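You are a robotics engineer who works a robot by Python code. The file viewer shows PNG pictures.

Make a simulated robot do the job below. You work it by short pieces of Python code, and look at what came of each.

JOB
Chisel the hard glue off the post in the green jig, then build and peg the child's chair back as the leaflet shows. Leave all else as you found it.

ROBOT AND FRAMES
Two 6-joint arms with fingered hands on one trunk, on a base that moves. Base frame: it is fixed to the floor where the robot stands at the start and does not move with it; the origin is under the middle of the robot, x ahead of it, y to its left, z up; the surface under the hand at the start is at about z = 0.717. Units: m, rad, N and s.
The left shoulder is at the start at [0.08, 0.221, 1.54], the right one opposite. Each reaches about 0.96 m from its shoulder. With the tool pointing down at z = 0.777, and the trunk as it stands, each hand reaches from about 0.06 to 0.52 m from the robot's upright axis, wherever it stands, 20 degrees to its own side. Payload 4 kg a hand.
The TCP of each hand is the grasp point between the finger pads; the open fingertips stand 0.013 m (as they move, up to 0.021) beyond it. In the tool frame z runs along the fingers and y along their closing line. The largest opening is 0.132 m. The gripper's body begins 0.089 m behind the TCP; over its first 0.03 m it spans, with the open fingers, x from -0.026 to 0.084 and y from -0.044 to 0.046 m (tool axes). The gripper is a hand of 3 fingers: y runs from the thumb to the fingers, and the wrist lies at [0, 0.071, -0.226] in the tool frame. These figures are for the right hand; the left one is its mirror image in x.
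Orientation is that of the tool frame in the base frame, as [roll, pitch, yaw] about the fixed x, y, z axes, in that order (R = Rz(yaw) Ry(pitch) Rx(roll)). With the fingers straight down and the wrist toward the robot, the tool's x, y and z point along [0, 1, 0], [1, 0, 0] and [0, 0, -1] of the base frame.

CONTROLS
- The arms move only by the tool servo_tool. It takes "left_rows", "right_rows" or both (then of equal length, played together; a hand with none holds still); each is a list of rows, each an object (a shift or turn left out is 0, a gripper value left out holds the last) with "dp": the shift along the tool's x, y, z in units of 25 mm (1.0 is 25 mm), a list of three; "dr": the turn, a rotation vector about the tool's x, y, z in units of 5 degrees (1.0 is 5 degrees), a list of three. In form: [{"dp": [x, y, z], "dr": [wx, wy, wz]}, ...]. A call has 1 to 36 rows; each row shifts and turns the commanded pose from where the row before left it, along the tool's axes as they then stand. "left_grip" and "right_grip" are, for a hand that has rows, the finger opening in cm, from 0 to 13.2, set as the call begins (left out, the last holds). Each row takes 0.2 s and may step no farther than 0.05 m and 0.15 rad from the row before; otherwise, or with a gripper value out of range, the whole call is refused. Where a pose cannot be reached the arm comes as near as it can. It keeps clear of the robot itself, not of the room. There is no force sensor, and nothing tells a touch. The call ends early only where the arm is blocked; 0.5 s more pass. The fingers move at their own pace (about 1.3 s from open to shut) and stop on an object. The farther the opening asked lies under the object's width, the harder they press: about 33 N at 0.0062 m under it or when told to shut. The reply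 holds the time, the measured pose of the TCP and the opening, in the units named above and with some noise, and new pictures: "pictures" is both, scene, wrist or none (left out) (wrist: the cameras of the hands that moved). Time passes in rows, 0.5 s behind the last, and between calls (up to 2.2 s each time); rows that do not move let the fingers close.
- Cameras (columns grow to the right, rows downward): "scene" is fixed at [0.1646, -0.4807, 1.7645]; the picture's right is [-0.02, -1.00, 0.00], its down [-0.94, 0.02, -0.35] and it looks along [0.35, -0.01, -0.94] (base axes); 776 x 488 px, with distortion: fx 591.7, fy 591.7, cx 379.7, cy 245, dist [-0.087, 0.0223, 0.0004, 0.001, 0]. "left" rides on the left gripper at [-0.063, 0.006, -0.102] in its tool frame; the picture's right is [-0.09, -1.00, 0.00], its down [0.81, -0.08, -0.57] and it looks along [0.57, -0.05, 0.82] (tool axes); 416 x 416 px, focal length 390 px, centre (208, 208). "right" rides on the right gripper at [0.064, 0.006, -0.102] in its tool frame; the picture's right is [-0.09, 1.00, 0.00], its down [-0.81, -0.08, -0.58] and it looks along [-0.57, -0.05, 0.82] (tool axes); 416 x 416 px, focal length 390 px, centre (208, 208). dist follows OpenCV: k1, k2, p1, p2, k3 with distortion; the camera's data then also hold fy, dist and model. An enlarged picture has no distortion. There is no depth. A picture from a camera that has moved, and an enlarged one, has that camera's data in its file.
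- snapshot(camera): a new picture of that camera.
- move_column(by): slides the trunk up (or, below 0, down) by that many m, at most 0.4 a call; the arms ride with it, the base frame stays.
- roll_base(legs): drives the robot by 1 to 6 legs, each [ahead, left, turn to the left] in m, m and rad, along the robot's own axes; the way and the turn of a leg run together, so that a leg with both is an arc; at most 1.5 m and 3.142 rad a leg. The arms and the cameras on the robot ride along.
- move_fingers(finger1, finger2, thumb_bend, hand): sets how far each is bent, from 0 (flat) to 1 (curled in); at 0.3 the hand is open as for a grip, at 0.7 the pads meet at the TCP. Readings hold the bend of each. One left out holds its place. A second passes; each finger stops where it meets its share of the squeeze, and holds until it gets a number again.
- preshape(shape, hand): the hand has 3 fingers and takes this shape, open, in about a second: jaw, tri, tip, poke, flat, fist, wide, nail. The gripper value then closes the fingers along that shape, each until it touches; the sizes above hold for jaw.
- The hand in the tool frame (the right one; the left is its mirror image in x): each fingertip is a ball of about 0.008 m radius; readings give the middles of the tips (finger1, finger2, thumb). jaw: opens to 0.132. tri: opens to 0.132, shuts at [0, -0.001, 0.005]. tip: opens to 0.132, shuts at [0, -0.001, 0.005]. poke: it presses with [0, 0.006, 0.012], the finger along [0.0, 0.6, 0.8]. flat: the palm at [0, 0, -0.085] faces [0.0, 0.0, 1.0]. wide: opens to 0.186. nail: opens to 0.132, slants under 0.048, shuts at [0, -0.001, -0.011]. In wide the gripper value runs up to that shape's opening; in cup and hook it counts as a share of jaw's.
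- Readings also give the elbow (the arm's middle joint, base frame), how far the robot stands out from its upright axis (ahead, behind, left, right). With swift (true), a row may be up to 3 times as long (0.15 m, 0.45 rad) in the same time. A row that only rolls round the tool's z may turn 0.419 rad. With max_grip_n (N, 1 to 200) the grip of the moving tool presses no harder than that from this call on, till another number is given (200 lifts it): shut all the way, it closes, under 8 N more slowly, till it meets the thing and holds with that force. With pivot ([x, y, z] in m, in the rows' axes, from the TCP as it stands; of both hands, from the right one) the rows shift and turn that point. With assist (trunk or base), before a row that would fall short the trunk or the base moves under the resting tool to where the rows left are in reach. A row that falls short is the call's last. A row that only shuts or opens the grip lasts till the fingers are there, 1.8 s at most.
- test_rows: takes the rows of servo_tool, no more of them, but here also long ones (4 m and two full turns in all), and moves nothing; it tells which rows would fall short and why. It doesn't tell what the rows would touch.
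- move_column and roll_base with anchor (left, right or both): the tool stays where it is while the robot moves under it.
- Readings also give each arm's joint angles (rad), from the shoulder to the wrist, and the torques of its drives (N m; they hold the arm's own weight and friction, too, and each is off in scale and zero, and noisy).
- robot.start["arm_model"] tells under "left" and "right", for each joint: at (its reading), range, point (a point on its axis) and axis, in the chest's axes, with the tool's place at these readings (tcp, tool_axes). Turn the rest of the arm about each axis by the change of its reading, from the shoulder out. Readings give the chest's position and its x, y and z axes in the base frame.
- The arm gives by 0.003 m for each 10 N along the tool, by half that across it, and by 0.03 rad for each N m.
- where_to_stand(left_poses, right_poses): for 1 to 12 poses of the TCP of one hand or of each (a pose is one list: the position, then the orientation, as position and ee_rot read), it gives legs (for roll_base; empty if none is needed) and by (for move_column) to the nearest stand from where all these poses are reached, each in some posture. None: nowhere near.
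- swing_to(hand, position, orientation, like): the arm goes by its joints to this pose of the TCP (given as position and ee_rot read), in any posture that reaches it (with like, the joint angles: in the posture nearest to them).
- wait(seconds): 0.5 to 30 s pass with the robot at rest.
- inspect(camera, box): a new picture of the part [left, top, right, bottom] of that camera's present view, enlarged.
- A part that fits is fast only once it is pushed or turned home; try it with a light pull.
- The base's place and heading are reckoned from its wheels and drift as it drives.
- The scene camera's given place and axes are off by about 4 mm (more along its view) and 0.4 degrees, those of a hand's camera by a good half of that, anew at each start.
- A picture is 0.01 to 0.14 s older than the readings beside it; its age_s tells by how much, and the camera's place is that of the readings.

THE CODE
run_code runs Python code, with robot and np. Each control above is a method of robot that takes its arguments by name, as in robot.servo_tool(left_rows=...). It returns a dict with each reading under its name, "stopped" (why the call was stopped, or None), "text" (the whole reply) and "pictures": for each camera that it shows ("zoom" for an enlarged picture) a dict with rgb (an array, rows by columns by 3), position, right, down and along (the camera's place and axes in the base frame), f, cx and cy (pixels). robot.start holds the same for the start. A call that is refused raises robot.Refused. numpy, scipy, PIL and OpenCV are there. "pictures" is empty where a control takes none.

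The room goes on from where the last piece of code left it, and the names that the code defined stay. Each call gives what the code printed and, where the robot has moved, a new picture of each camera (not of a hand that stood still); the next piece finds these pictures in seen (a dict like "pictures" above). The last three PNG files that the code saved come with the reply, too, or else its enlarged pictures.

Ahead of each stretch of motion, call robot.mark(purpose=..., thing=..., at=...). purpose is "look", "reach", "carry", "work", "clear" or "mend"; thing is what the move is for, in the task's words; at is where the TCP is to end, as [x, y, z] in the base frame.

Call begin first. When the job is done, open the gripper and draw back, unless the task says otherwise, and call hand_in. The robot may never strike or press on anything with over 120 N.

Request:
begin()

```text
The code runs in /workdir/runs/start0.
t: 0.0
left_position: [0.5636, -0.069, 0.9583]
left_ee_rot: [-3.141, -0.002, 1.571]
left_width: 0.132
left_shape: jaw
left_bend: [0.3, 0.3, 0.3]
left_fingertips: [[-0.0125, 0.0734, 0.005], [0.0119, 0.0744, 0.006], [0.0003, -0.0752, 0.0046]]
left_joint angles: [-0.482, 0.836, 0.0, 0.456, 0.321, -1.913, 0.492]
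left_joint torques: [0.3, 19.65, -0.21, 9.48, 0.4, 0.27, -0.23]
left_elbow: [0.349, 0.0766, 1.316]
right_position: [0.4311, -0.4555, 0.8733]
right_ee_rot: [-3.139, -0.002, 1.573]
right_width: 0.1319
right_shape: jaw
right_bend: [0.3, 0.3, 0.3]
right_fingertips: [[0.0116, 0.0743, 0.0048], [-0.012, 0.0738, 0.005], [0.0001, -0.0752, 0.0037]]
right_joint angles: [0.508, 0.305, 0.0, 1.103, -0.353, -2.014, -0.56]
right_joint torques: [0.15, 14.23, 0.68, 7.43, -0.29, -0.45, 0.04]
right_elbow: [0.2091, -0.2918, 1.195]
trunk travel left (down, up): [-0.793, 0.047]
robot x, y, heading: [-0.0012, 0.0001, -0.001]
stands out: [0.7, 0.29, 0.315, 0.51]
chest position: [0.0052, -0.0024, 1.5398]
chest axes: [[1.0, 0.0, -0.0029], [0.0, 1.0, 0.0014], [0.0029, -0.0014, 1.0]]
at 0 s; pictures: scene, right, left
```

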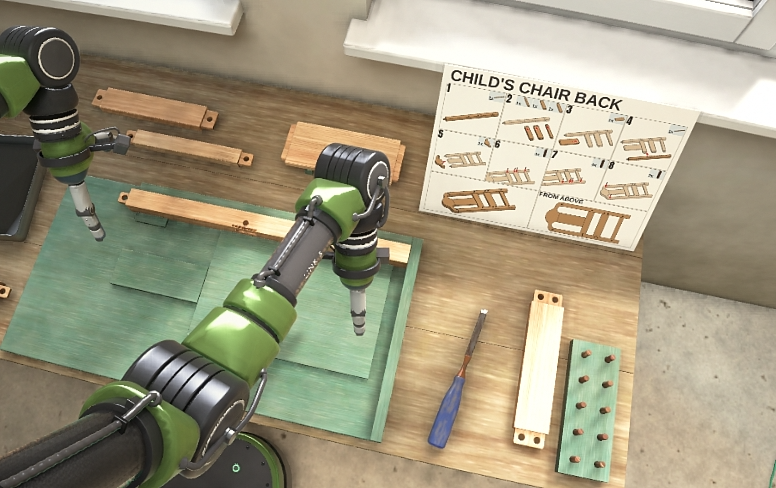

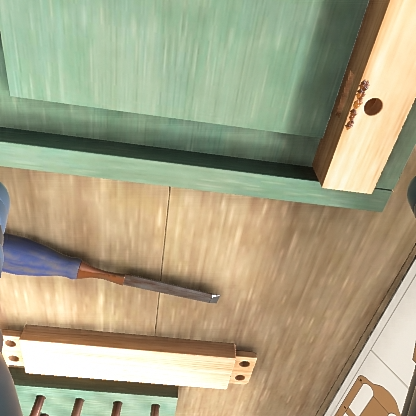

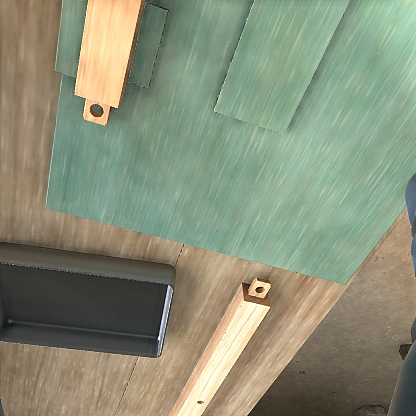

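```python
print(robot.start.keys())
r=robot.inspect(camera="scene", box=[410,55,710,260])
print(r['text'])
p=r['pictures']['zoom']
print({k:(v if k!='rgb' else v.shape) for k,v in p.items()})
import os; print(os.listdir('.'))
print(robot.start['arm_model'])
for c,p in robot.start['pictures'].items(): print(c,{k:(v if k!='rgb' else v.shape) for k,v in p.items()})
```

```text
dict_keys(['stopped', 'text', 't', 'left_position', 'left_ee_rot', 'left_width', 'left_shape', 'left_bend', 'left_fingertips', 'left_joint angles', 'left_joint torques', 'left_elbow', 'right_position', 'right_ee_rot', 'right_width', 'right_shape', 'right_bend', 'right_fingertips', 'right_joint angles', 'right_joint torques', 'right_elbow', 'trunk travel left (down, up)', 'robot x, y, heading', 'stands out', 'chest position', 'chest axes', 'pictures', 'arm_model'])
2.30 times; it has an f, cx and cy of its own
{'position': array([ 0.1646, -0.4807,  1.7645]), 'right': array([-0.0216, -0.9998,  0.    ]), 'down': array([-0.9369,  0.0203, -0.3491]), 'along': array([ 0.3491, -0.0076, -0.9371]), 'f': 1360.3, 'cx': -39.4, 'cy': 452.1, 'age_s': 0.093, 'rgb': (487, 776, 3)}
['now.json', '.link', '.new', '.mark', '.shown', 'printed.txt', 'pics']
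{'left': {'at': [-0.48206, 0.83636, 0.0, 0.45553, 0.32114, -1.91253, 0.49236], 'range': [[-1.8675, 1.8675], [-1.15192, 2.16421], [0.0, 0.0], [0.03491, 2.56563], [-2.86234, 2.86234], [-2.00713, 2.00713], [-3.00197, 3.00197]], 'point': [[0.0752, 0.2231, 0.1037], [0.0755, 0.223, 0.0], [0.1497, 0.1842, -0.0751], [0.3453, 0.0819, -0.2221], [0.4294, 0.0378, -0.2884], [0.6277, -0.0659, -0.3518], [0.583, -0.066, -0.4056]], 'axis': [[-0.0029, 0.0014, 1.0], [-0.4636, -0.886, -0.0001], [0.0, 0.0, 0.0], [-0.4636, -0.886, -0.0001], [-0.8526, 0.4461, 0.2723], [-0.3638, -0.8806, 0.3036], [0.6392, 0.001, 0.769]], 'slides': [False, False, False, False, False, False, False], 'tcp': [0.558, -0.0662, -0.5777], 'tool_axes': [[0.0004, 1.0, -0.0016], [1.0, -0.0004, 0.0046], [0.0046, -0.0016, -1.0]]}, 'right': {'at': [0.50807, 0.30473, 0.0, 1.10322, -0.35291, -2.01376, -0.5599], 'range': [[-1.8675, 1.8675], [-1.15192, 2.16421], [0.0, 0.0], [0.03491, 2.56563], [-2.86234, 2.86234], [-2.00713, 2.00713], [-3.00197, 3.00197]], 'point': [[0.0752, -0.2185, 0.1043], [0.0755, -0.2187, 0.0007], [0.1053, -0.2352, -0.1065], [0.2064, -0.2915, -0.3452], [0.2956, -0.3411, -0.4], [0.4962, -0.4528, -0.437], [0.4515, -0.4529, -0.4908]], 'axis': [[0.0029, -0.0014, -1.0], [-0.4865, -0.8737, -0.0002], [0.0, 0.0, 0.0], [-0.4865, -0.8737, -0.0002], [0.8626, -0.4803, -0.1589], [-0.4085, -0.8466, 0.3411], [-0.6393, -0.0013, -0.7689]], 'slides': [False, False, False, False, False, False, False], 'tcp': [0.4265, -0.4532, -0.6629], 'tool_axes': [[0.0002, 1.0, -0.0019], [1.0, -0.0002, 0.0045], [0.0045, -0.0019, -1.0]]}}
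scene {'position': array([ 0.1646, -0.4807,  1.7645]), 'right': array([-0.0216, -0.9998,  0.    ]), 'down': array([-0.9369,  0.0203, -0.3491]), 'along': array([ 0.3491, -0.0076, -0.9371]), 'f': 591.7, 'cx': 379.7, 'cy': 245.0, 'fy': 591.7, 'dist': array([-0.087 ,  0.0223,  0.0004,  0.001 ,  0.    ]), 'model': 'radial', 'age_s': 0.093, 'rgb': (488, 776, 3)}
right {'position': array([ 0.4389, -0.3915,  0.9762]), 'right': array([ 0.9957, -0.0931, -0.0021]), 'down': array([-0.075 , -0.816 ,  0.5732]), 'along': array([-0.055 , -0.5706, -0.8193]), 'f': 389.5, 'cx': 208.0, 'cy': 208.0, 'age_s': 0.04, 'rgb': (416, 416, 3)}
left {'position': array([ 0.5698, -0.1336,  1.0606]), 'right': array([-0.9957, -0.0928,  0.0017]), 'down': array([-0.0748,  0.814 ,  0.5761]), 'along': array([-0.0549,  0.5735, -0.8174]), 'f': 389.5, 'cx': 208.0, 'cy': 208.0, 'age_s': 0.04, 'rgb': (416, 416, 3)}
at 0 s; pictures: 002_zoom.png
```

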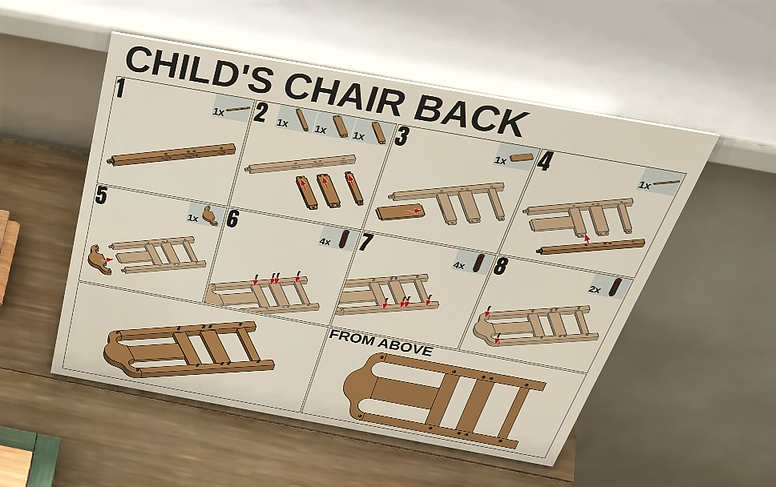

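```python
from PIL import Image
import cv2
def zoom(cam,box,name=None):
    r=robot.inspect(camera=cam,box=[int(b) for b in box])
    p=r['pictures']['zoom']
    if name: Image.fromarray(p['rgb']).save(name)
    return p
z1=zoom('scene',[432,78,572,166],'a.png')
z2=zoom('scene',[555,85,695,173],'b.png')
z3=zoom('scene',[422,122,562,210],'c.png')
```

```text
at 0 s; pictures: a.png, b.png, c.png
```

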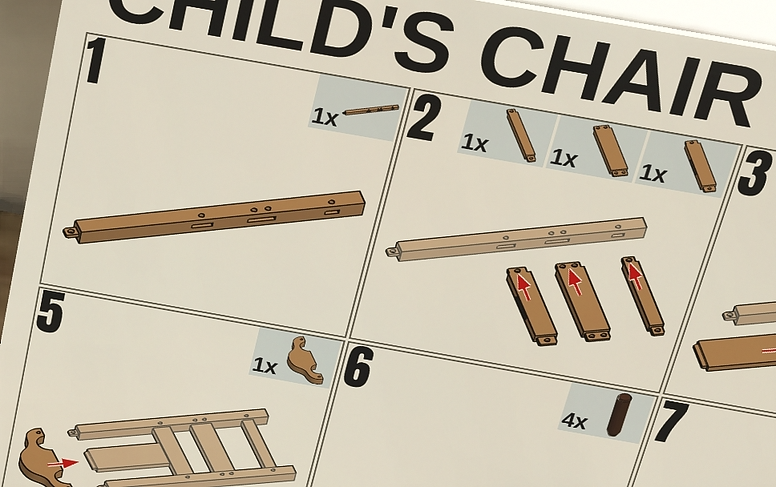

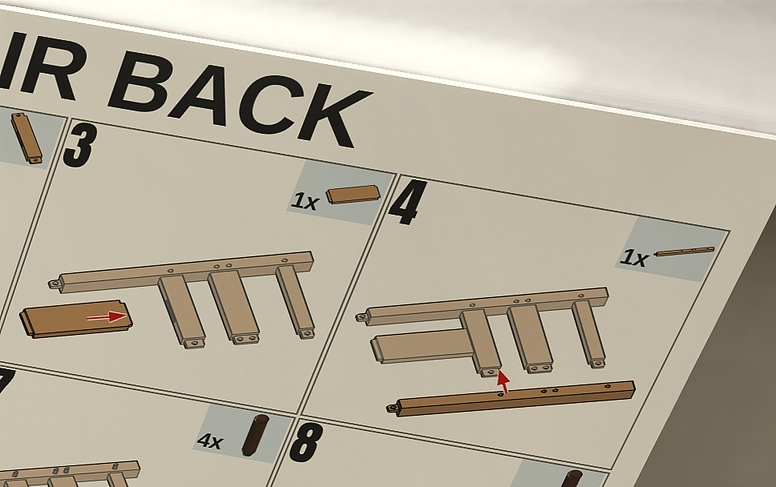

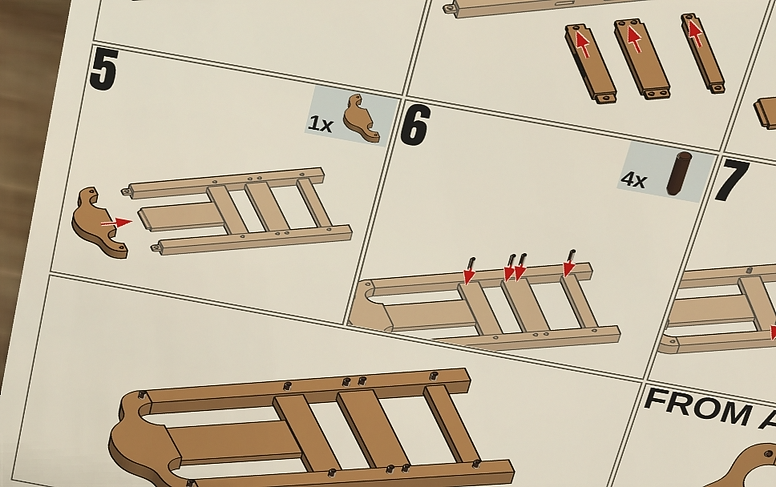

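```python
z1=zoom('scene',[535,140,675,228],'a.png')
z2=zoom('scene',[525,180,655,255],'b.png')
z3=zoom('scene',[420,160,550,235],'c.png')
```

```text
at 0 s; pictures: a.png, b.png, c.png
```

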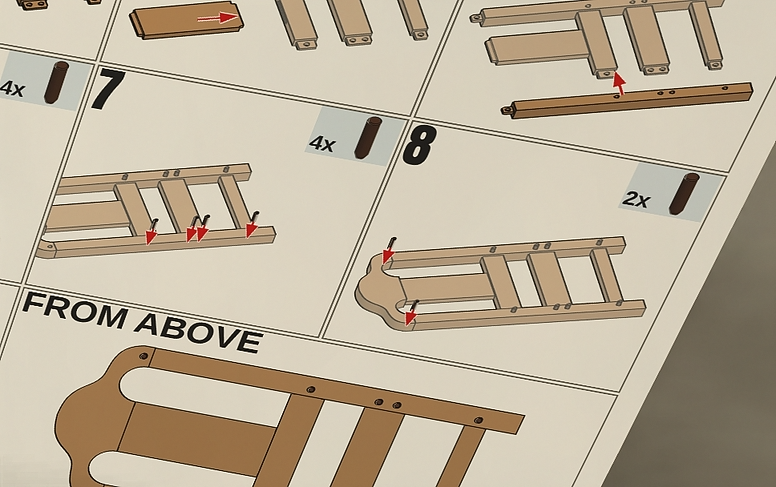

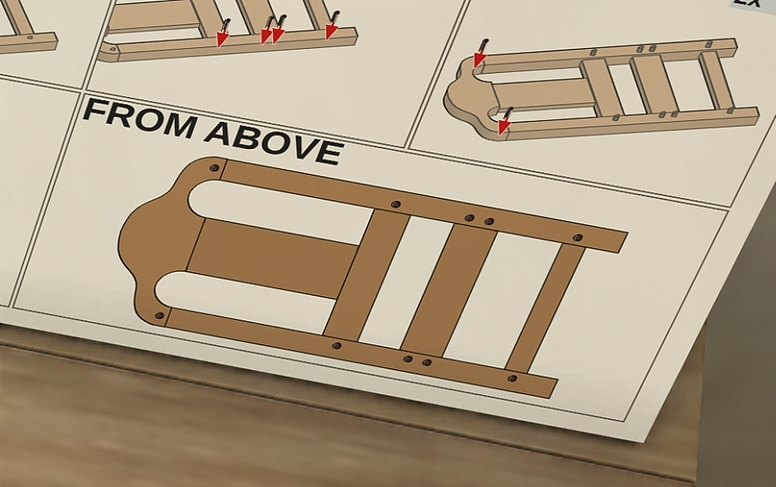

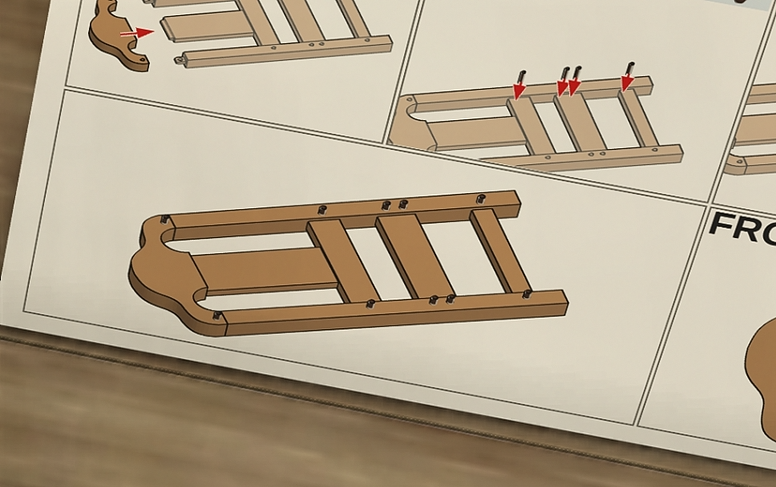

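```python
z1=zoom('scene',[80,75,300,213],'a.png')
z2=zoom('scene',[100,170,320,308],'b.png')
z3=zoom('scene',[400,280,660,488],'c.png')
```

```text
at 0 s; pictures: a.png, b.png, c.png
```

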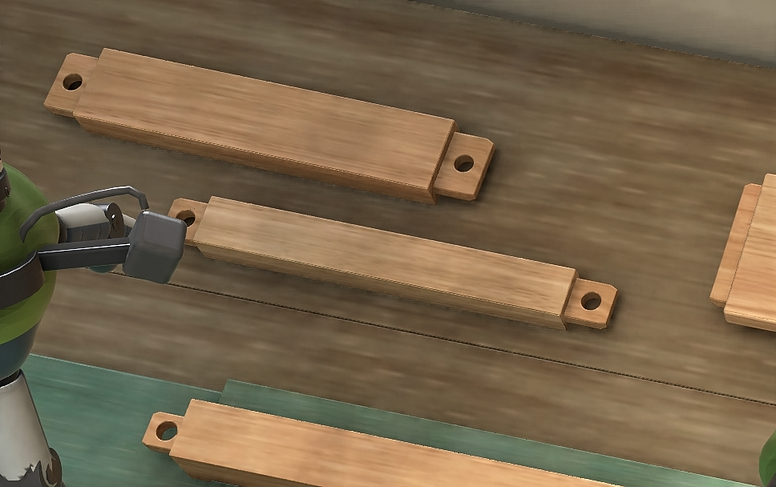

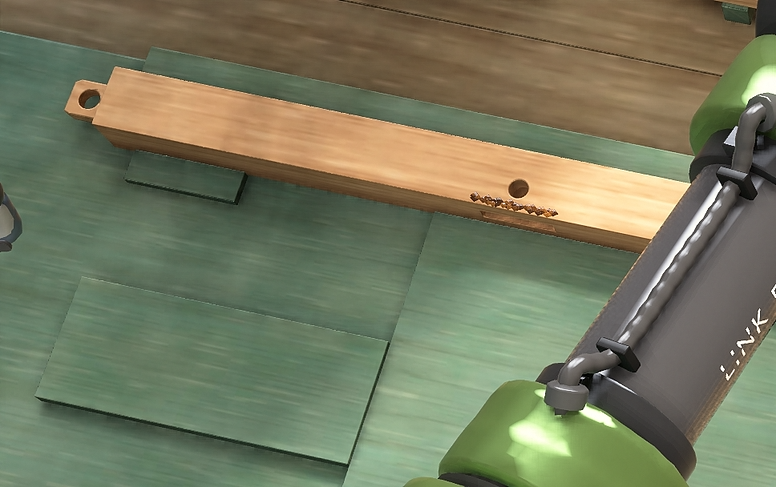

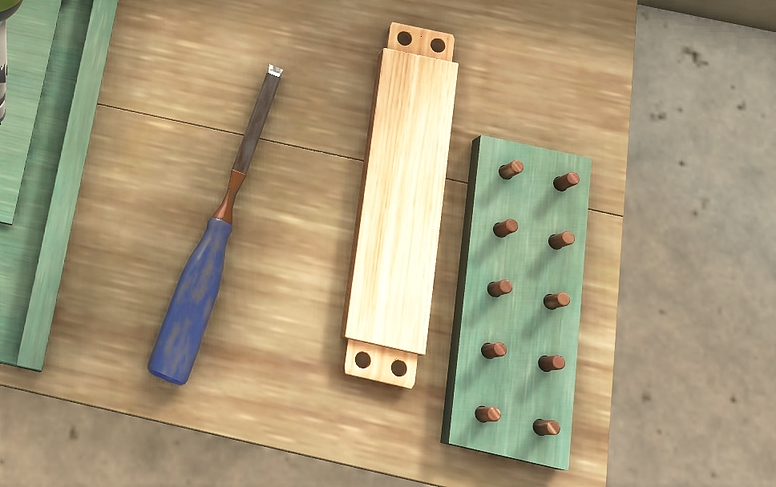

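```python
z1=zoom('right',[290,50,416,216],'a.png')
z2=zoom('left',[30,0,230,200],'b.png')
z3=zoom('scene',[260,105,440,290],'c.png')
```

```text
at 0 s; pictures: a.png, b.png, c.png
```

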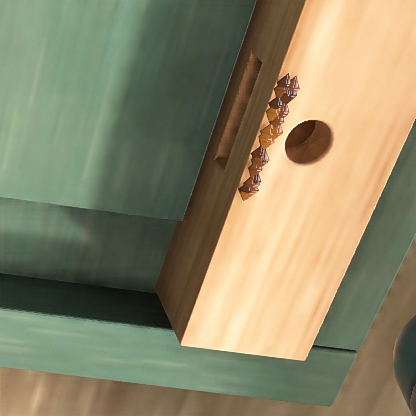

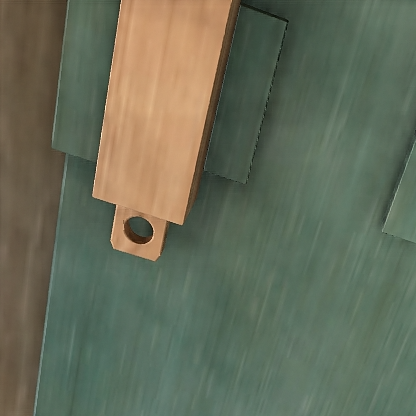

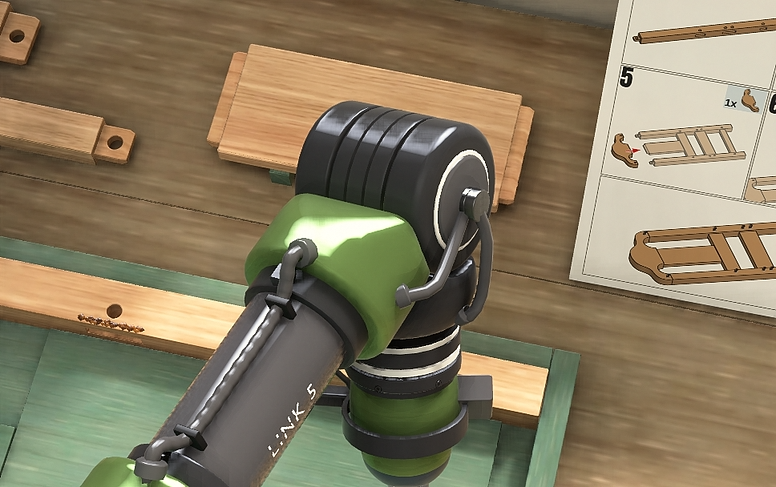

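```python
z1=zoom('scene',[0,100,200,380],'a.png')
z2=zoom('left',[0,200,416,416],'b.png')
z3=zoom('right',[0,200,280,416],'c.png')
```

```text
at 0 s; pictures: a.png, b.png, c.png
```

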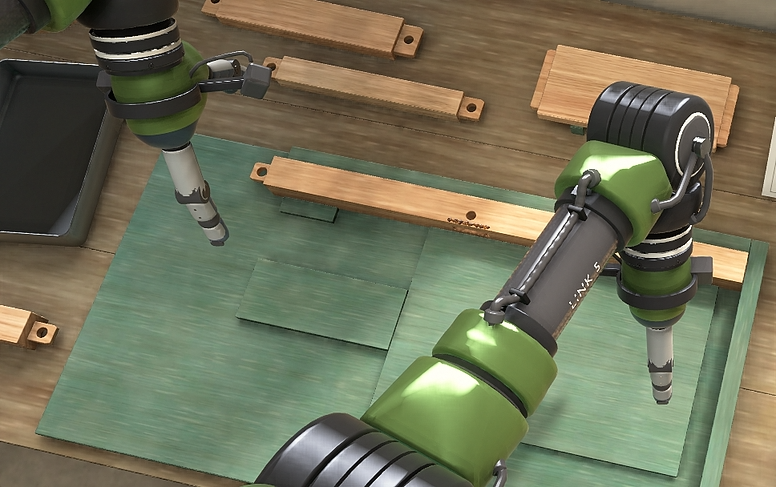

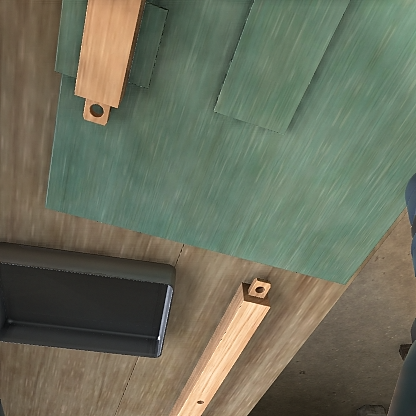

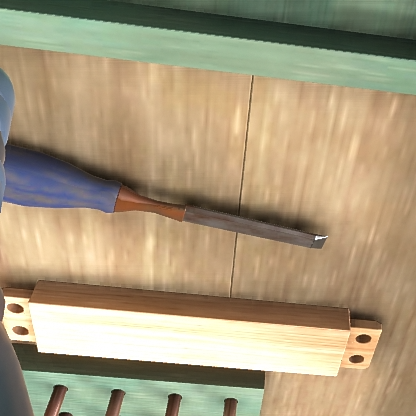

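```python
lib = r'''
import numpy as np, cv2
from PIL import Image, ImageDraw
from scipy.spatial.transform import Rotation as Rot
np.set_printoptions(precision=4,suppress=True,linewidth=160)
def camR(p):
    M=np.array([p['right'],p['down'],p['along']],float).T
    U,S,Vt=np.linalg.svd(M); return U@Vt
def ray(p,u,v):
    f=p['f']; fy=p.get('fy',f)
    if 'dist' in p and p['dist'] is not None:
        K=np.array([[f,0,p['cx']],[0,fy,p['cy']],[0,0,1.]])
        x,y=cv2.undistortPoints(np.array([[[u,v]]],float),K,np.array(p['dist'],float))[0,0]
    else: x,y=(u-p['cx'])/f,(v-p['cy'])/fy
    d=camR(p)@np.array([x,y,1.]); return np.array(p['position'],float),d/np.linalg.norm(d)
def onz(p,u,v,z):
    o,d=ray(p,u,v); return o+d*(z-o[2])/d[2]
def proj(p,P):
    P=np.asarray(P,float); q=(P.reshape(-1,3)-p['position'])@camR(p)
    x=q[:,0]/q[:,2]; y=q[:,1]/q[:,2]
    if 'dist' in p and p['dist'] is not None:
        k1,k2,p1,p2,k3=p['dist']; r2=x*x+y*y; s=1+k1*r2+k2*r2**2+k3*r2**3
        x,y=x*s+2*p1*x*y+p2*(r2+2*x*x), y*s+p1*(r2+2*y*y)+2*p2*x*y
    o=np.stack([x*p['f']+p['cx'],y*p.get('fy',p['f'])+p['cy']],1)
    o[q[:,2]<=0]=-1e4
    return o.reshape(P.shape[:-1]+(2,))
def tri(obs):
    A=np.zeros((3,3)); b=np.zeros(3); rs=[]
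    for p,u,v in obs:
        o,d=ray(p,u,v); M=np.eye(3)-np.outer(d,d); A+=M; b+=M@o; rs.append((o,M))
    X=np.linalg.solve(A,b); return X,[float(np.linalg.norm(M@(X-o))) for o,M in rs]
'''
open('/workdir/lib1.py','w').write(lib); exec(lib)
S0=robot.start['pictures']['scene'];L0=robot.start['pictures']['left'];R0=robot.start['pictures']['right']
zs=zoom('scene',[100,170,320,308]); zl=zoom('left',[30,0,230,200]); zr=zoom('right',[290,50,416,216]); zc=zoom('scene',[400,280,660,488]); zr2=zoom('right',[0,200,280,416])
print('post tenon hole',tri([(zs,89.5,98.5),(zl,138.5,229.5)]))
print('post top corner near',tri([(zs,93,124),(zl,184,224)]))
print('post top corner far',tri([(zs,114,67),(zl,93,196)]))
print('splat pad corner',tri([(zs,36,397),(L0,278,132)]),tri([(zs,81,278),(L0,214,111)]))
print('jig corner',tri([(S0,0,350),(L0,344,284)]),tri([(S0,70,174),(L0,46,207)]))
print('chisel tip',tri([(zc,275,68),(zr2,325,242)]))
print('chisel ferrule',tri([(zc,238,172),(zr2,185,213)]))
print('rail hole',tri([(zc,404,38),(zr2,363,338)]),tri([(zc,437,45),(zr2,356,359)]))
print('post end',tri([(S0,411,245),(R0,373,193)]),tri([(S0,406,263),(R0,322,187)]))
print('post2 hole',tri([(S0,3,291),(L0,260,290)]))
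Image.fromarray(S0['rgb']).resize((1552,976),Image.LANCZOS).save('a.png')
```

```text
post tenon hole (array([ 0.6482, -0.0059,  0.7557]), [0.0022221916123750345, 0.0022221916123750804])
post top corner near (array([ 0.6287, -0.0136,  0.7646]), [0.0019087241645653872, 0.0019087241645653426])
post top corner far (array([ 0.6586, -0.0247,  0.7735]), [0.0020478555962944152, 0.0020478555962944525])
splat pad corner (array([0.4889, 0.0156, 0.7199]), [0.003052313867536417, 0.0030523138675362742]) (array([ 0.5517, -0.0051,  0.7332]), [0.00254892103073544, 0.0025489210307353223])
jig corner (array([0.3642, 0.2136, 0.7135]), [0.0017339390191080427, 0.0017339390191081034]) (array([0.749 , 0.1676, 0.6602]), [0.0037647431330458127, 0.003764743133045785])
chisel tip (array([ 0.4228, -0.6753,  0.7217]), [0.0006312020945886155, 0.0006312020945885367])
chisel ferrule (array([ 0.34  , -0.6389,  0.7245]), [0.000815720341125965, 0.0008157203411260696])
rail hole (array([ 0.4439, -0.7808,  0.7228]), [0.0016685488771224978, 0.0016685488771223964]) (array([ 0.4374, -0.8064,  0.7236]), [0.0016023866867135265, 0.0016023866867135716])
post end (array([ 0.5392, -0.5462,  0.7513]), [0.0014800723651571869, 0.001480072365157192]) (array([ 0.5028, -0.5352,  0.7562]), [0.0017070072683357928, 0.0017070072683358112])
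post2 hole (array([0.4728, 0.2203, 0.7271]), [0.0021908860900310455, 0.0021908860900308746])
at 0 s; pictures: a.png
```

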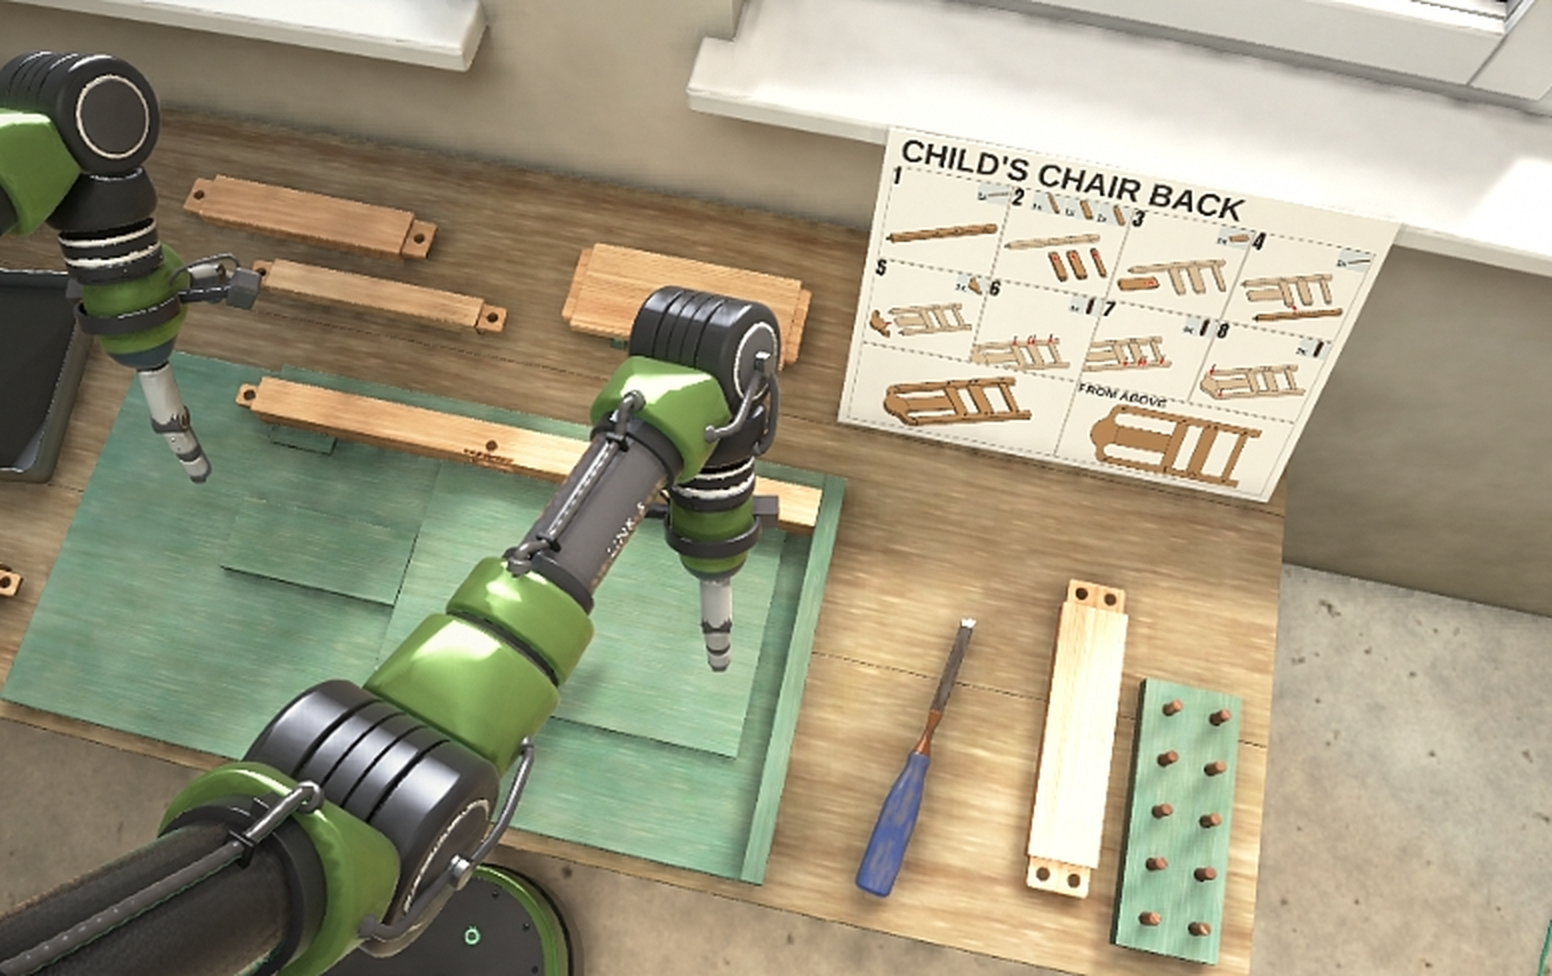

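```python
lib2 = r'''
from scipy.optimize import least_squares
AM=robot.start['arm_model']
JI=[0,1,3,4,5,6]
def fk_chest(hand,q,allpts=False):
    m=AM[hand]; R=np.eye(3); t=np.zeros(3); pts=[]
    for i in range(7):
        p=np.array(m['point'][i]); pts.append(R@p+t)
        a=np.array(m['axis'][i]); n=np.linalg.norm(a)
        if n<.5: continue
        Ri=Rot.from_rotvec(a/n*(q[i]-m['at'][i])).as_matrix()
        t=t+R@(p-Ri@p); R=R@Ri
    T=np.array(m['tool_axes']).T; U,S,Vt=np.linalg.svd(T); T=U@Vt
    P=R@np.array(m['tcp'])+t
    if allpts: return P,R@T,np.array(pts)
    return P,R@T
def Rz(a): return Rot.from_euler('z',a).as_matrix()
def Rx(a): return Rot.from_euler('x',a).as_matrix()
def Ry(a): return Rot.from_euler('y',a).as_matrix()
def rpy(R): return Rot.from_matrix(R).as_euler('xyz')
def Rrpy(e): return Rot.from_euler('xyz',e).as_matrix()
def ik(hand,P,R,chest,q0):
    cp,cR=chest
    Pl=cR.T@(np.asarray(P)-cp); Rl=cR.T@R
    rg=np.array(AM[hand]['range'])[JI]
    def full(x):
        q=np.zeros(7); q[JI]=x; return q
    def f(x):
        p,r=fk_chest(hand,full(x)); return np.r_[p-Pl,0.2*Rot.from_matrix(Rl.T@r).as_rotvec()]
    x0=np.clip(np.array(q0)[JI],rg[:,0]+1e-4,rg[:,1]-1e-4)
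    s=least_squares(f,x0,bounds=(rg[:,0],rg[:,1]),max_nfev=60)
    q=full(s.x); mg=np.minimum(s.x-rg[:,0],rg[:,1]-s.x)
    return q,float(np.linalg.norm(s.fun)),mg
def ik_all(hand,P,R,chest,n=12):
    rg=np.array(AM[hand]['range']); rs=np.random.RandomState(0); out=[]
    for k in range(n):
        q0=rg[:,0]+(rg[:,1]-rg[:,0])*(0.15+0.7*rs.rand(7))
        q,e,mg=ik(hand,P,R,chest,q0)
        if e<1e-3 and not any(np.abs(q-o[0]).max()<0.05 for o in out): out.append((q,float(mg.min())))
    return out
def chest_at(x,y,h,z=1.54): return (np.array([x,y,z])+Rz(h)@np.array([0.0064,-0.0025,0]),Rz(h))
def Rdown(ang):
    # fingers down; tool y (thumb->fingers) points at azimuth ang
    y=np.array([np.cos(ang),np.sin(ang),0]); z=np.array([0,0,-1.]); return np.array([np.cross(y,z),y,z]).T
'''
open('/workdir/lib2.py','w').write(lib2); exec(lib2)
TH=np.radians(-13.57)
def ortho(p,z,a0,a1,b0,b1,res=0.001,th=None,org=(0,0)):
    th=TH if th is None else th
    A=np.arange(a1,a0,-res); B=np.arange(b1,b0,-res)
    AA,BB=np.meshgrid(A,B,indexing='ij')
    P=np.stack([AA,BB,np.full_like(AA,z)],-1)@Rz(th).T+np.array([org[0],org[1],0])
    uv=proj(p,P).astype(np.float32)
    return cv2.remap(p['rgb'],uv[...,0],uv[...,1],cv2.INTER_CUBIC)
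im=ortho(S0,0.712,0.2,0.95,-0.95,0.5)
im2=ortho(L0,0.712,0.2,0.95,-0.95,0.9)
def grid(im,a1,b1,res,step=0.1):
    I=Image.fromarray(im); d=ImageDraw.Draw(I)
    for a in np.arange(np.floor(a1/step)*step,a1-im.shape[0]*res,-step):
        y=(a1-a)/res; d.line([0,y,im.shape[1],y],fill=(255,255,0)); d.text((2,y),'%.3f'%a,fill=(255,0,0))
    for b in np.arange(np.floor(b1/step)*step,b1-im.shape[1]*res,-step):
        x=(b1-b)/res; d.line([x,0,x,im.shape[0]],fill=(255,255,0)); d.text((x+2,2),'%.3f'%b,fill=(255,0,0))
    return I
grid(im,0.95,0.5,0.001).save('a.png'); grid(im2[:,:1000],0.95,0.9,0.001).save('b.png')
st=robot.start
ch=(np.array(st['chest position']),np.array(st['chest axes']).T)
for h in ['left','right']:
    p,R=fk_chest(h,st[h+'_joint angles']); print(ch[0]+ch[1]@p,st[h+'_position'])
```

```text
[ 0.5614 -0.0677  0.9603] [0.5636, -0.069, 0.9583]
[ 0.4298 -0.4547  0.8751] [0.4311, -0.4555, 0.8733]
at 0 s; pictures: a.png, b.png
```

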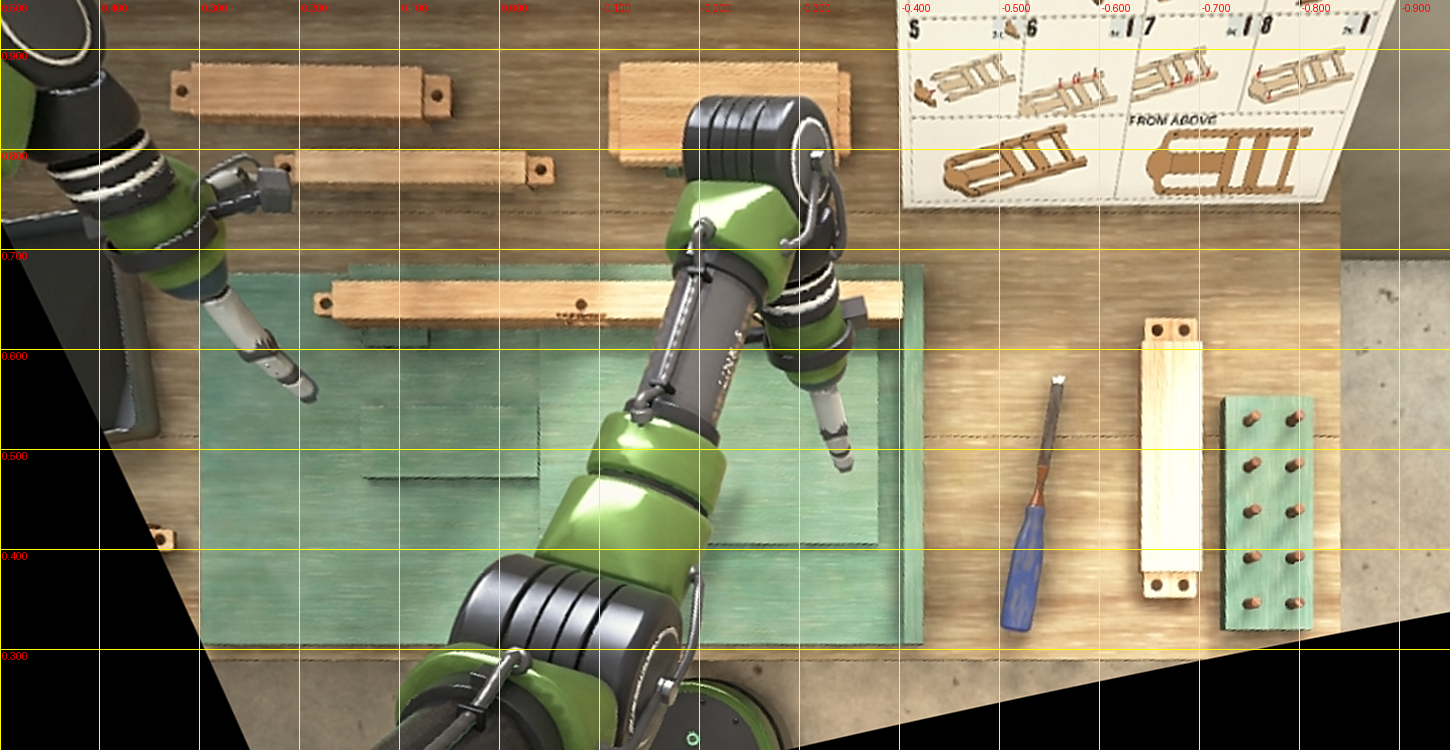

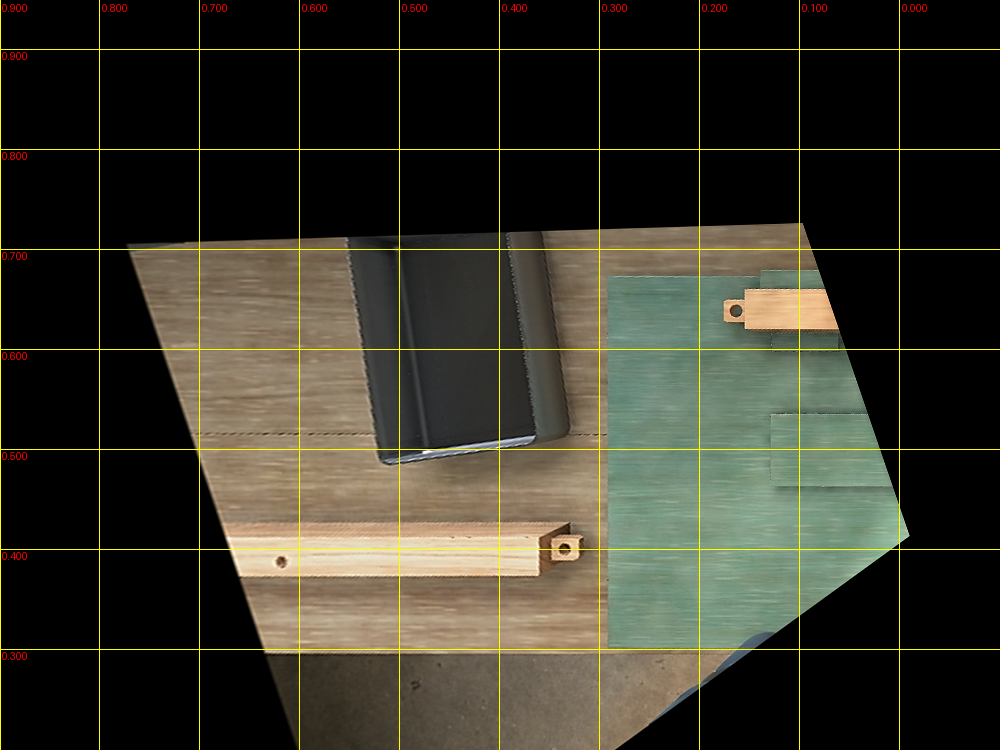

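```python
RB=Rz(TH)
def W(a,b,z): return RB@np.array([a,b,z])
def B(P): return RB.T@np.asarray(P)
def RD(azdeg): return Rdown(np.radians(azdeg)+TH)
import time
def reach_tab(hand,pt,stand,zc,azs=range(-180,180,45)):
    a,b,h=stand; p=W(a,b,0); ch=chest_at(p[0],p[1],TH+np.radians(h),zc); s=''
    for az in azs:
        o=ik_all(hand,W(*pt),RD(az),ch,n=5)
        s+=' %4d:%s'%(az,('%.2f'%max(m for q,m in o)) if o else ' -- ')
    return s
t0=time.time()
for zc in [1.45,1.35,1.25]:
    print('zc',zc)
    for name,hand,pt in [('chisel','right',(0.38,-0.525,0.73)),('work','right',(0.5,-0.2,0.74)),('post','right',(0.63,-0.2,0.78)),('splat','right',(0.83,-0.23,0.73)),('peg','right',(0.53,-0.79,0.76)),('med','left',(0.855,0.19,0.72)),('work','left',(0.5,-0.08,0.74))]:
        print('%8s %5s'%(name,hand),reach_tab(hand,pt,(0.0,-0.15,0),zc))
print(time.time()-t0)
```

```text
zc 1.45
  chisel right  -180:0.73 -135:0.68  -90:0.25  -45:0.03    0:0.06   45:0.33   90:0.79  135:0.47
    work right  -180:0.55 -135:0.56  -90:0.79  -45:0.39    0:0.23   45:0.23   90:0.39  135:0.79
    post right  -180:0.40 -135:0.67  -90:0.47  -45: --     0: --    45: --    90: --   135:0.62
   splat right  -180: --  -135: --   -90: --   -45: --     0: --    45: --    90: --   135: -- 
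     peg right  -180: --  -135: --   -90: --   -45: --     0: --    45: --    90: --   135: -- 
     med  left  -180: --  -135: --   -90: --   -45: --     0: --    45: --    90: --   135: -- 
    work  left  -180:0.48 -135:0.81  -90:0.39  -45:0.20    0:0.19   45:0.35   90:0.75  135:0.62
zc 1.35
  chisel right  -180:0.57 -135:0.46  -90: --   -45: --     0: --    45:0.08   90:0.57  135:0.34
    work right  -180:0.40 -135:0.41  -90:0.54  -45:0.10    0: --    45: --    90:0.10  135:0.55
    post right  -180:0.27 -135:0.49  -90:0.55  -45:0.20    0: --    45: --    90:0.26  135:0.64
   splat right  -180: --  -135: --   -90: --   -45: --     0: --    45: --    90: --   135: -- 
     peg right  -180:0.87 -135:0.43  -90: --   -45: --     0: --    45:0.32   90:0.90  135: -- 
     med  left  -180: --  -135: --   -90: --   -45: --     0: --    45: --    90: --   135: -- 
    work  left  -180:0.34 -135:0.57  -90:0.11  -45: --     0: --    45:0.07   90:0.51  135:0.47
zc 1.25
  chisel right  -180:0.40 -135:0.23  -90: --   -45: --     0: --    45: --    90:0.34  135:0.25
    work right  -180:0.30 -135:0.31  -90:0.32  -45: --     0: --    45: --    90: --   135:0.32
    post right  -180:0.20 -135:0.38  -90:0.33  -45: --     0: --    45: --    90:0.02  135:0.42
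   splat right  -180: --  -135: --   -90: --   -45: --     0: --    45: --    90: --   135: -- 
     peg right  -180:0.69 -135:0.31  -90:0.06  -45: --     0:0.06   45:0.28   90:0.66  135: -- 
     med  left  -180: --  -135: --   -90: --   -45: --     0: --    45: --    90: --   135: -- 
    work  left  -180:0.25 -135:0.34  -90: --   -45: --     0: --    45: --    90:0.29  135:0.36
82.28623247146606
at 0 s; pictures: none, as the robot has not moved
```

```python
lib3 = r'''
def rodr(a,th):
    K=np.array([[0,-a[2],a[1]],[a[2],0,-a[0]],[-a[1],a[0],0]]); return np.eye(3)+np.sin(th)*K+(1-np.cos(th))*(K@K)
_M={}
for _h in ['left','right']:
    _m=AM[_h]; _ax=np.array(_m['axis'])[JI]; _ax/=np.linalg.norm(_ax,axis=1)[:,None]
    _T=np.array(_m['tool_axes']).T; _U,_S,_V=np.linalg.svd(_T)
    _M[_h]=dict(p=np.array(_m['point'])[JI],a=_ax,at=np.array(_m['at'])[JI],rg=np.array(_m['range'])[JI],tcp=np.array(_m['tcp']),T=_U@_V)
def fkj(hand,x):
    m=_M[hand]; R=np.eye(3); t=np.zeros(3); ps=np.zeros((6,3)); ax=np.zeros((6,3))
    for i in range(6):
        p=m['p'][i]; ps[i]=R@p+t; ax[i]=R@m['a'][i]
        Ri=rodr(m['a'][i],x[i]-m['at'][i]); t=t+R@(p-Ri@p); R=R@Ri
    P=R@m['tcp']+t
    J=np.vstack([np.cross(ax,P-ps).T,ax.T])
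    return P,R@m['T'],J,ps
def logR(R):
    return cv2.Rodrigues(np.ascontiguousarray(R))[0].ravel()
def expR(w): return cv2.Rodrigues(np.asarray(w,float).reshape(3,1))[0]
def ik(hand,P,R,chest,q0,it=40):
    cp,cR=chest; Pl=cR.T@(np.asarray(P)-cp); Rl=cR.T@R; rg=_M[hand]['rg']
    x=np.clip(np.array(q0,float)[JI],rg[:,0],rg[:,1]); w=np.array([1,1,1,.2,.2,.2])
    for k in range(it):
        p,r,J,ps=fkj(hand,x); e=np.r_[Pl-p,logR(Rl@r.T)]*w; n=np.linalg.norm(e)
        if n<2e-5: break
        J=J*w[:,None]; d=np.linalg.solve(J.T@J+(1e-6+0.02*n*n)*np.eye(6),J.T@e)
        d*=min(1,0.6/np.abs(d).max()); x=np.clip(x+d,rg[:,0],rg[:,1])
    q=np.zeros(7); q[JI]=x
    return q,float(n),np.minimum(x-rg[:,0],rg[:,1]-x)
def armpts(hand,q,chest):
    p,r,J,ps=fkj(hand,np.array(q)[JI]); return ps@chest[1].T+chest[0]
'''
open('/workdir/lib3.py','w').write(lib3); exec(lib3)
t0=time.time()
def show(hand,pt,R,stand,zc):
    a,b,h=stand; p=W(a,b,0); ch=chest_at(p[0],p[1],TH+np.radians(h),zc)
    o=ik_all(hand,W(*pt),R,ch,n=10)
    print(hand,pt,stand,zc)
    for q,m in o: print('    ',q[JI].round(2),round(m,2),'elbow',B(armpts(hand,q,ch)[2]).round(2))
for zc in [1.25,1.15,1.05]:
    show('left',(0.855,0.19,0.72),RD(180),(0,-0.05,0),zc)
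    show('left',(0.855,0.19,0.72),RD(180),(0.08,-0.05,0),zc)
    show('left',(0.5,-0.08,0.74),RD(-90),(0.,-0.05,0),zc)
print(time.time()-t0)
z1=zoom('scene',[90,80,220,162],'a.png')
z2=zoom('scene',[205,195,290,248],'b.png')
z3=zoom('scene',[440,295,520,380],'c.png')
```

```text
left (0.855, 0.19, 0.72) (0, -0.05, 0) 1.25
left (0.855, 0.19, 0.72) (0.08, -0.05, 0) 1.25
left (0.5, -0.08, 0.74) (0.0, -0.05, 0) 1.25
left (0.855, 0.19, 0.72) (0, -0.05, 0) 1.15
left (0.855, 0.19, 0.72) (0.08, -0.05, 0) 1.15
left (0.5, -0.08, 0.74) (0.0, -0.05, 0) 1.15
left (0.855, 0.19, 0.72) (0, -0.05, 0) 1.05
left (0.855, 0.19, 0.72) (0.08, -0.05, 0) 1.05
left (0.5, -0.08, 0.74) (0.0, -0.05, 0) 1.05
2.2769272327423096
at 0 s; pictures: a.png, b.png, c.png
```

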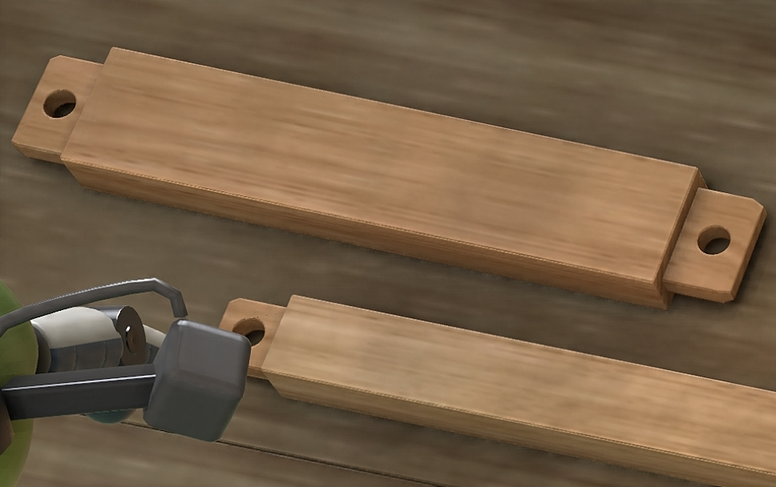

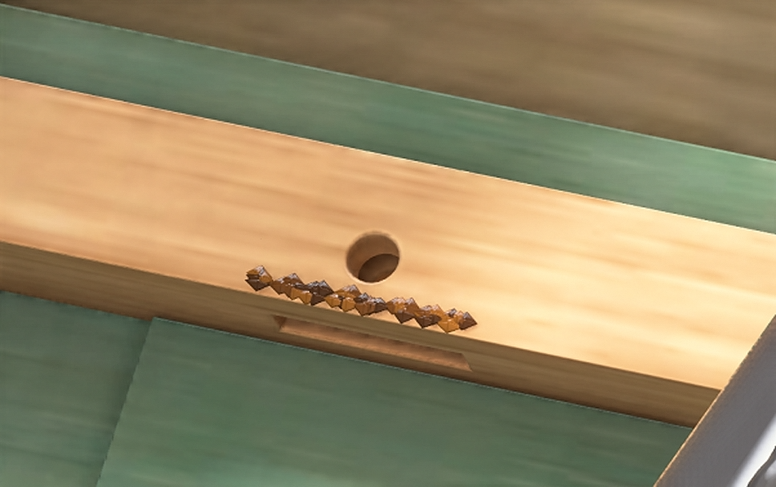

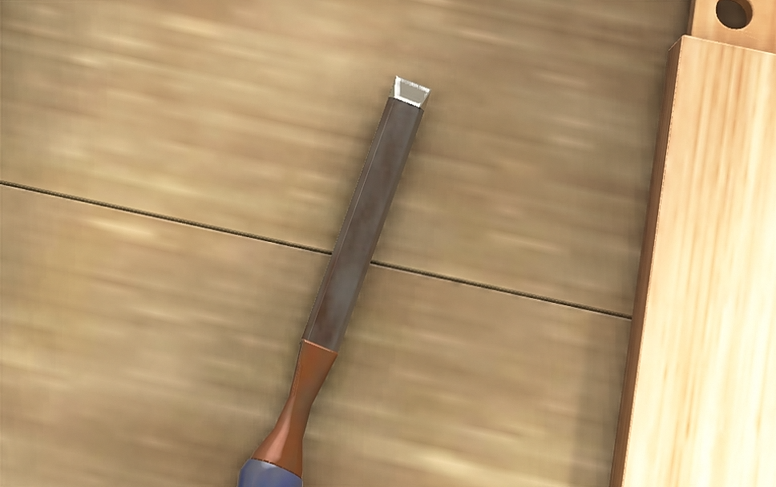

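```python
def seeds(hand):
    s=[]
    for j7 in [-2.5,-1.3,0,1.3,2.5]:
        s.append([0,0.8,0,1.0,0,-1.4,j7])
    return s
def best(hand,P,R,ch):
    o=[]
    for s in seeds(hand):
        q,e,mg=ik(hand,P,R,ch,s)
        if e<1e-3 and not any(np.abs(q-x[0]).max()<0.05 for x in o): o.append((q,mg.min()))
    return sorted(o,key=lambda x:-x[1])
def scan(hand,pt,R,a0=0,h=0,bs=np.arange(0.4,-0.7,-0.1),zs=[1.54,1.45,1.35,1.25,1.15,1.05]):
    print(hand,pt,'a0',a0); print('      '+''.join('%12.1f'%b for b in bs))
    for zc in zs:
        s='%.2f  '%zc
        for b in bs:
            p=W(a0,b,0); ch=chest_at(p[0],p[1],TH+np.radians(h),zc); o=best(hand,W(*pt),R,ch)
            s+=(' %.2f(%+.1f) '%(o[0][1],o[0][0][6])) if o else '     --     '
        print(s)
scan('left',(0.855,0.19,0.72),RD(180))
scan('right',(0.855,0.19,0.72),RD(180))
scan('left',(0.5,-0.08,0.74),RD(-90))
scan('right',(0.5,-0.08,0.74),RD(90))
scan('right',(0.38,-0.525,0.73),RD(90))
```

```text
left (0.855, 0.19, 0.72) a0 0
               0.4         0.3         0.2         0.1         0.0        -0.1        -0.2        -0.3        -0.4        -0.5        -0.6
1.54       --          --          --          --          --          --          --          --          --          --          --     
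1.45       --          --          --          --          --          --          --          --          --          --          --     
1.35       --          --          --          --          --          --          --          --          --          --          --     
1.25       --          --          --          --          --          --          --          --          --          --          --     
1.15       --          --          --          --          --          --          --          --          --          --          --     
1.05       --          --          --          --          --          --          --          --          --          --          --     
right (0.855, 0.19, 0.72) a0 0
               0.4         0.3         0.2         0.1         0.0        -0.1        -0.2        -0.3        -0.4        -0.5        -0.6
1.54       --          --          --          --          --          --          --          --          --          --          --     
1.45       --          --          --          --          --          --          --          --          --          --          --     
1.35       --          --          --          --          --          --          --          --          --          --          --     
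1.25       --          --          --          --          --          --          --          --          --          --          --     
1.15       --          --          --          --          --          --          --          --          --          --          --     
1.05       --      0.06(-2.9)      --          --          --          --          --          --          --          --          --     
left (0.5, -0.08, 0.74) a0 0
               0.4         0.3         0.2         0.1         0.0        -0.1        -0.2        -0.3        -0.4        -0.5        -0.6
1.54       --          --          --          --          --          --          --      0.46(-1.0)  0.51(-1.2)  0.00(-0.9)      --     
1.45       --          --          --          --          --      0.39(-0.9)  0.42(-1.1)  0.52(-1.3)  0.67(-1.5)  0.83(-1.6)  0.86(-1.7) 
1.35       --          --          --          --      0.11(-0.9)  0.09(-1.1)  0.16(-1.3)  0.28(-1.5)  0.43(-1.7)  0.59(-1.8)  0.74(-2.0) 
1.25       --          --          --          --          --          --          --      0.06(-1.7)  0.21(-1.9)  0.36(-2.0)  0.50(-2.1) 
1.15       --          --          --          --          --          --          --          --      0.00(-2.1)  0.14(-2.2)  0.28(-2.3) 
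1.05       --          --          --          --          --          --          --          --          --          --      0.08(-2.5) 
right (0.5, -0.08, 0.74) a0 0
               0.4         0.3         0.2         0.1         0.0        -0.1        -0.2        -0.3        -0.4        -0.5        -0.6
1.54       --      0.40(-1.2)  0.51(-1.1)  0.30(-0.9)      --          --          --          --          --          --          --     
1.45   0.93(-1.7)  0.76(-1.6)  0.61(-1.4)  0.47(-1.2)  0.40(-1.0)  0.44(-0.8)      --          --          --          --          --     
1.35   0.68(-1.9)  0.52(-1.8)  0.37(-1.6)  0.23(-1.4)  0.12(-1.2)  0.08(-1.0)  0.17(-0.8)      --          --          --          --     
1.25   0.45(-2.1)  0.30(-1.9)  0.15(-1.8)  0.01(-1.6)      --          --          --      0.12(-0.7)      --          --          --     
1.15   0.23(-2.3)  0.09(-2.1)      --          --          --          --          --          --          --          --          --     
1.05   0.02(-2.4)      --          --          --          --          --          --          --          --          --          --     
right (0.38, -0.525, 0.73) a0 0
               0.4         0.3         0.2         0.1         0.0        -0.1        -0.2        -0.3        -0.4        -0.5        -0.6
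1.54       --          --          --          --      0.70(-1.6)  0.93(-1.5)  0.91(-1.3)  0.71(-1.1)  0.58(-0.8)  0.55(-0.6)      --     
1.45       --          --          --      0.94(-2.1)  1.05(-1.9)  0.89(-1.7)  0.69(-1.5)  0.48(-1.2)  0.31(-1.0)  0.22(-0.8)  0.24(-0.6) 
1.35       --          --      0.64(-2.4)  0.71(-2.3)  0.80(-2.1)  0.66(-1.9)  0.47(-1.7)  0.25(-1.4)  0.07(-1.2)      --          --     
1.25       --      0.48(-2.5)  0.50(-2.5)  0.57(-2.4)  0.55(-2.3)  0.42(-2.1)  0.24(-1.9)  0.03(-1.6)      --          --          --     
1.15       --      0.37(-2.6)  0.39(-2.6)  0.42(-2.5)  0.30(-2.4)  0.17(-2.3)  0.00(-2.1)      --          --          --          --     
1.05   0.34(-2.7)  0.30(-2.7)  0.31(-2.7)  0.18(-2.7)  0.05(-2.6)      --          --          --          --          --          --
at 0 s; pictures: none, as the robot has not moved
```

```python
def pose6(P,R): return [float(x) for x in np.r_[P,rpy(R)]]
for hand,pt,az in [('left',(0.855,0.19,0.72),180),('right',(0.855,0.19,0.72),180),('right',(0.83,-0.23,0.73),180),('left',(0.83,-0.23,0.73),180),('right',(1.0,-0.23,0.78),180),('right',(1.2,-0.23,0.78),180)]:
    r=robot.where_to_stand(**{hand+'_poses':[pose6(W(*pt),RD(az))]})
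    print(hand,pt,r['text'])
z1=zoom('left',[296,230,416,416],'a.png')
z2=zoom('scene',[100,380,340,488],'b.png')
z3=zoom('left',[130,270,290,416],'c.png')
```

```text
left (0.855, 0.19, 0.72) legs: [[0.0, 0.0, -1.047]]
by: -0.5
right (0.855, 0.19, 0.72) legs: [[0.075, 0.075, 0.0], [0.0, 0.0, 0.524]]
by: -0.5
right (0.83, -0.23, 0.73) legs: [[0.0, 0.0, 0.524]]
by: -0.5
left (0.83, -0.23, 0.73) legs: [[0.0, -0.15, 0.0], [0.0, 0.0, -1.047]]
by: -0.4
right (1.0, -0.23, 0.78) legs: None
by: None
right (1.2, -0.23, 0.78) legs: None
by: None
at 0 s; pictures: scene, a.png, b.png, c.png
```

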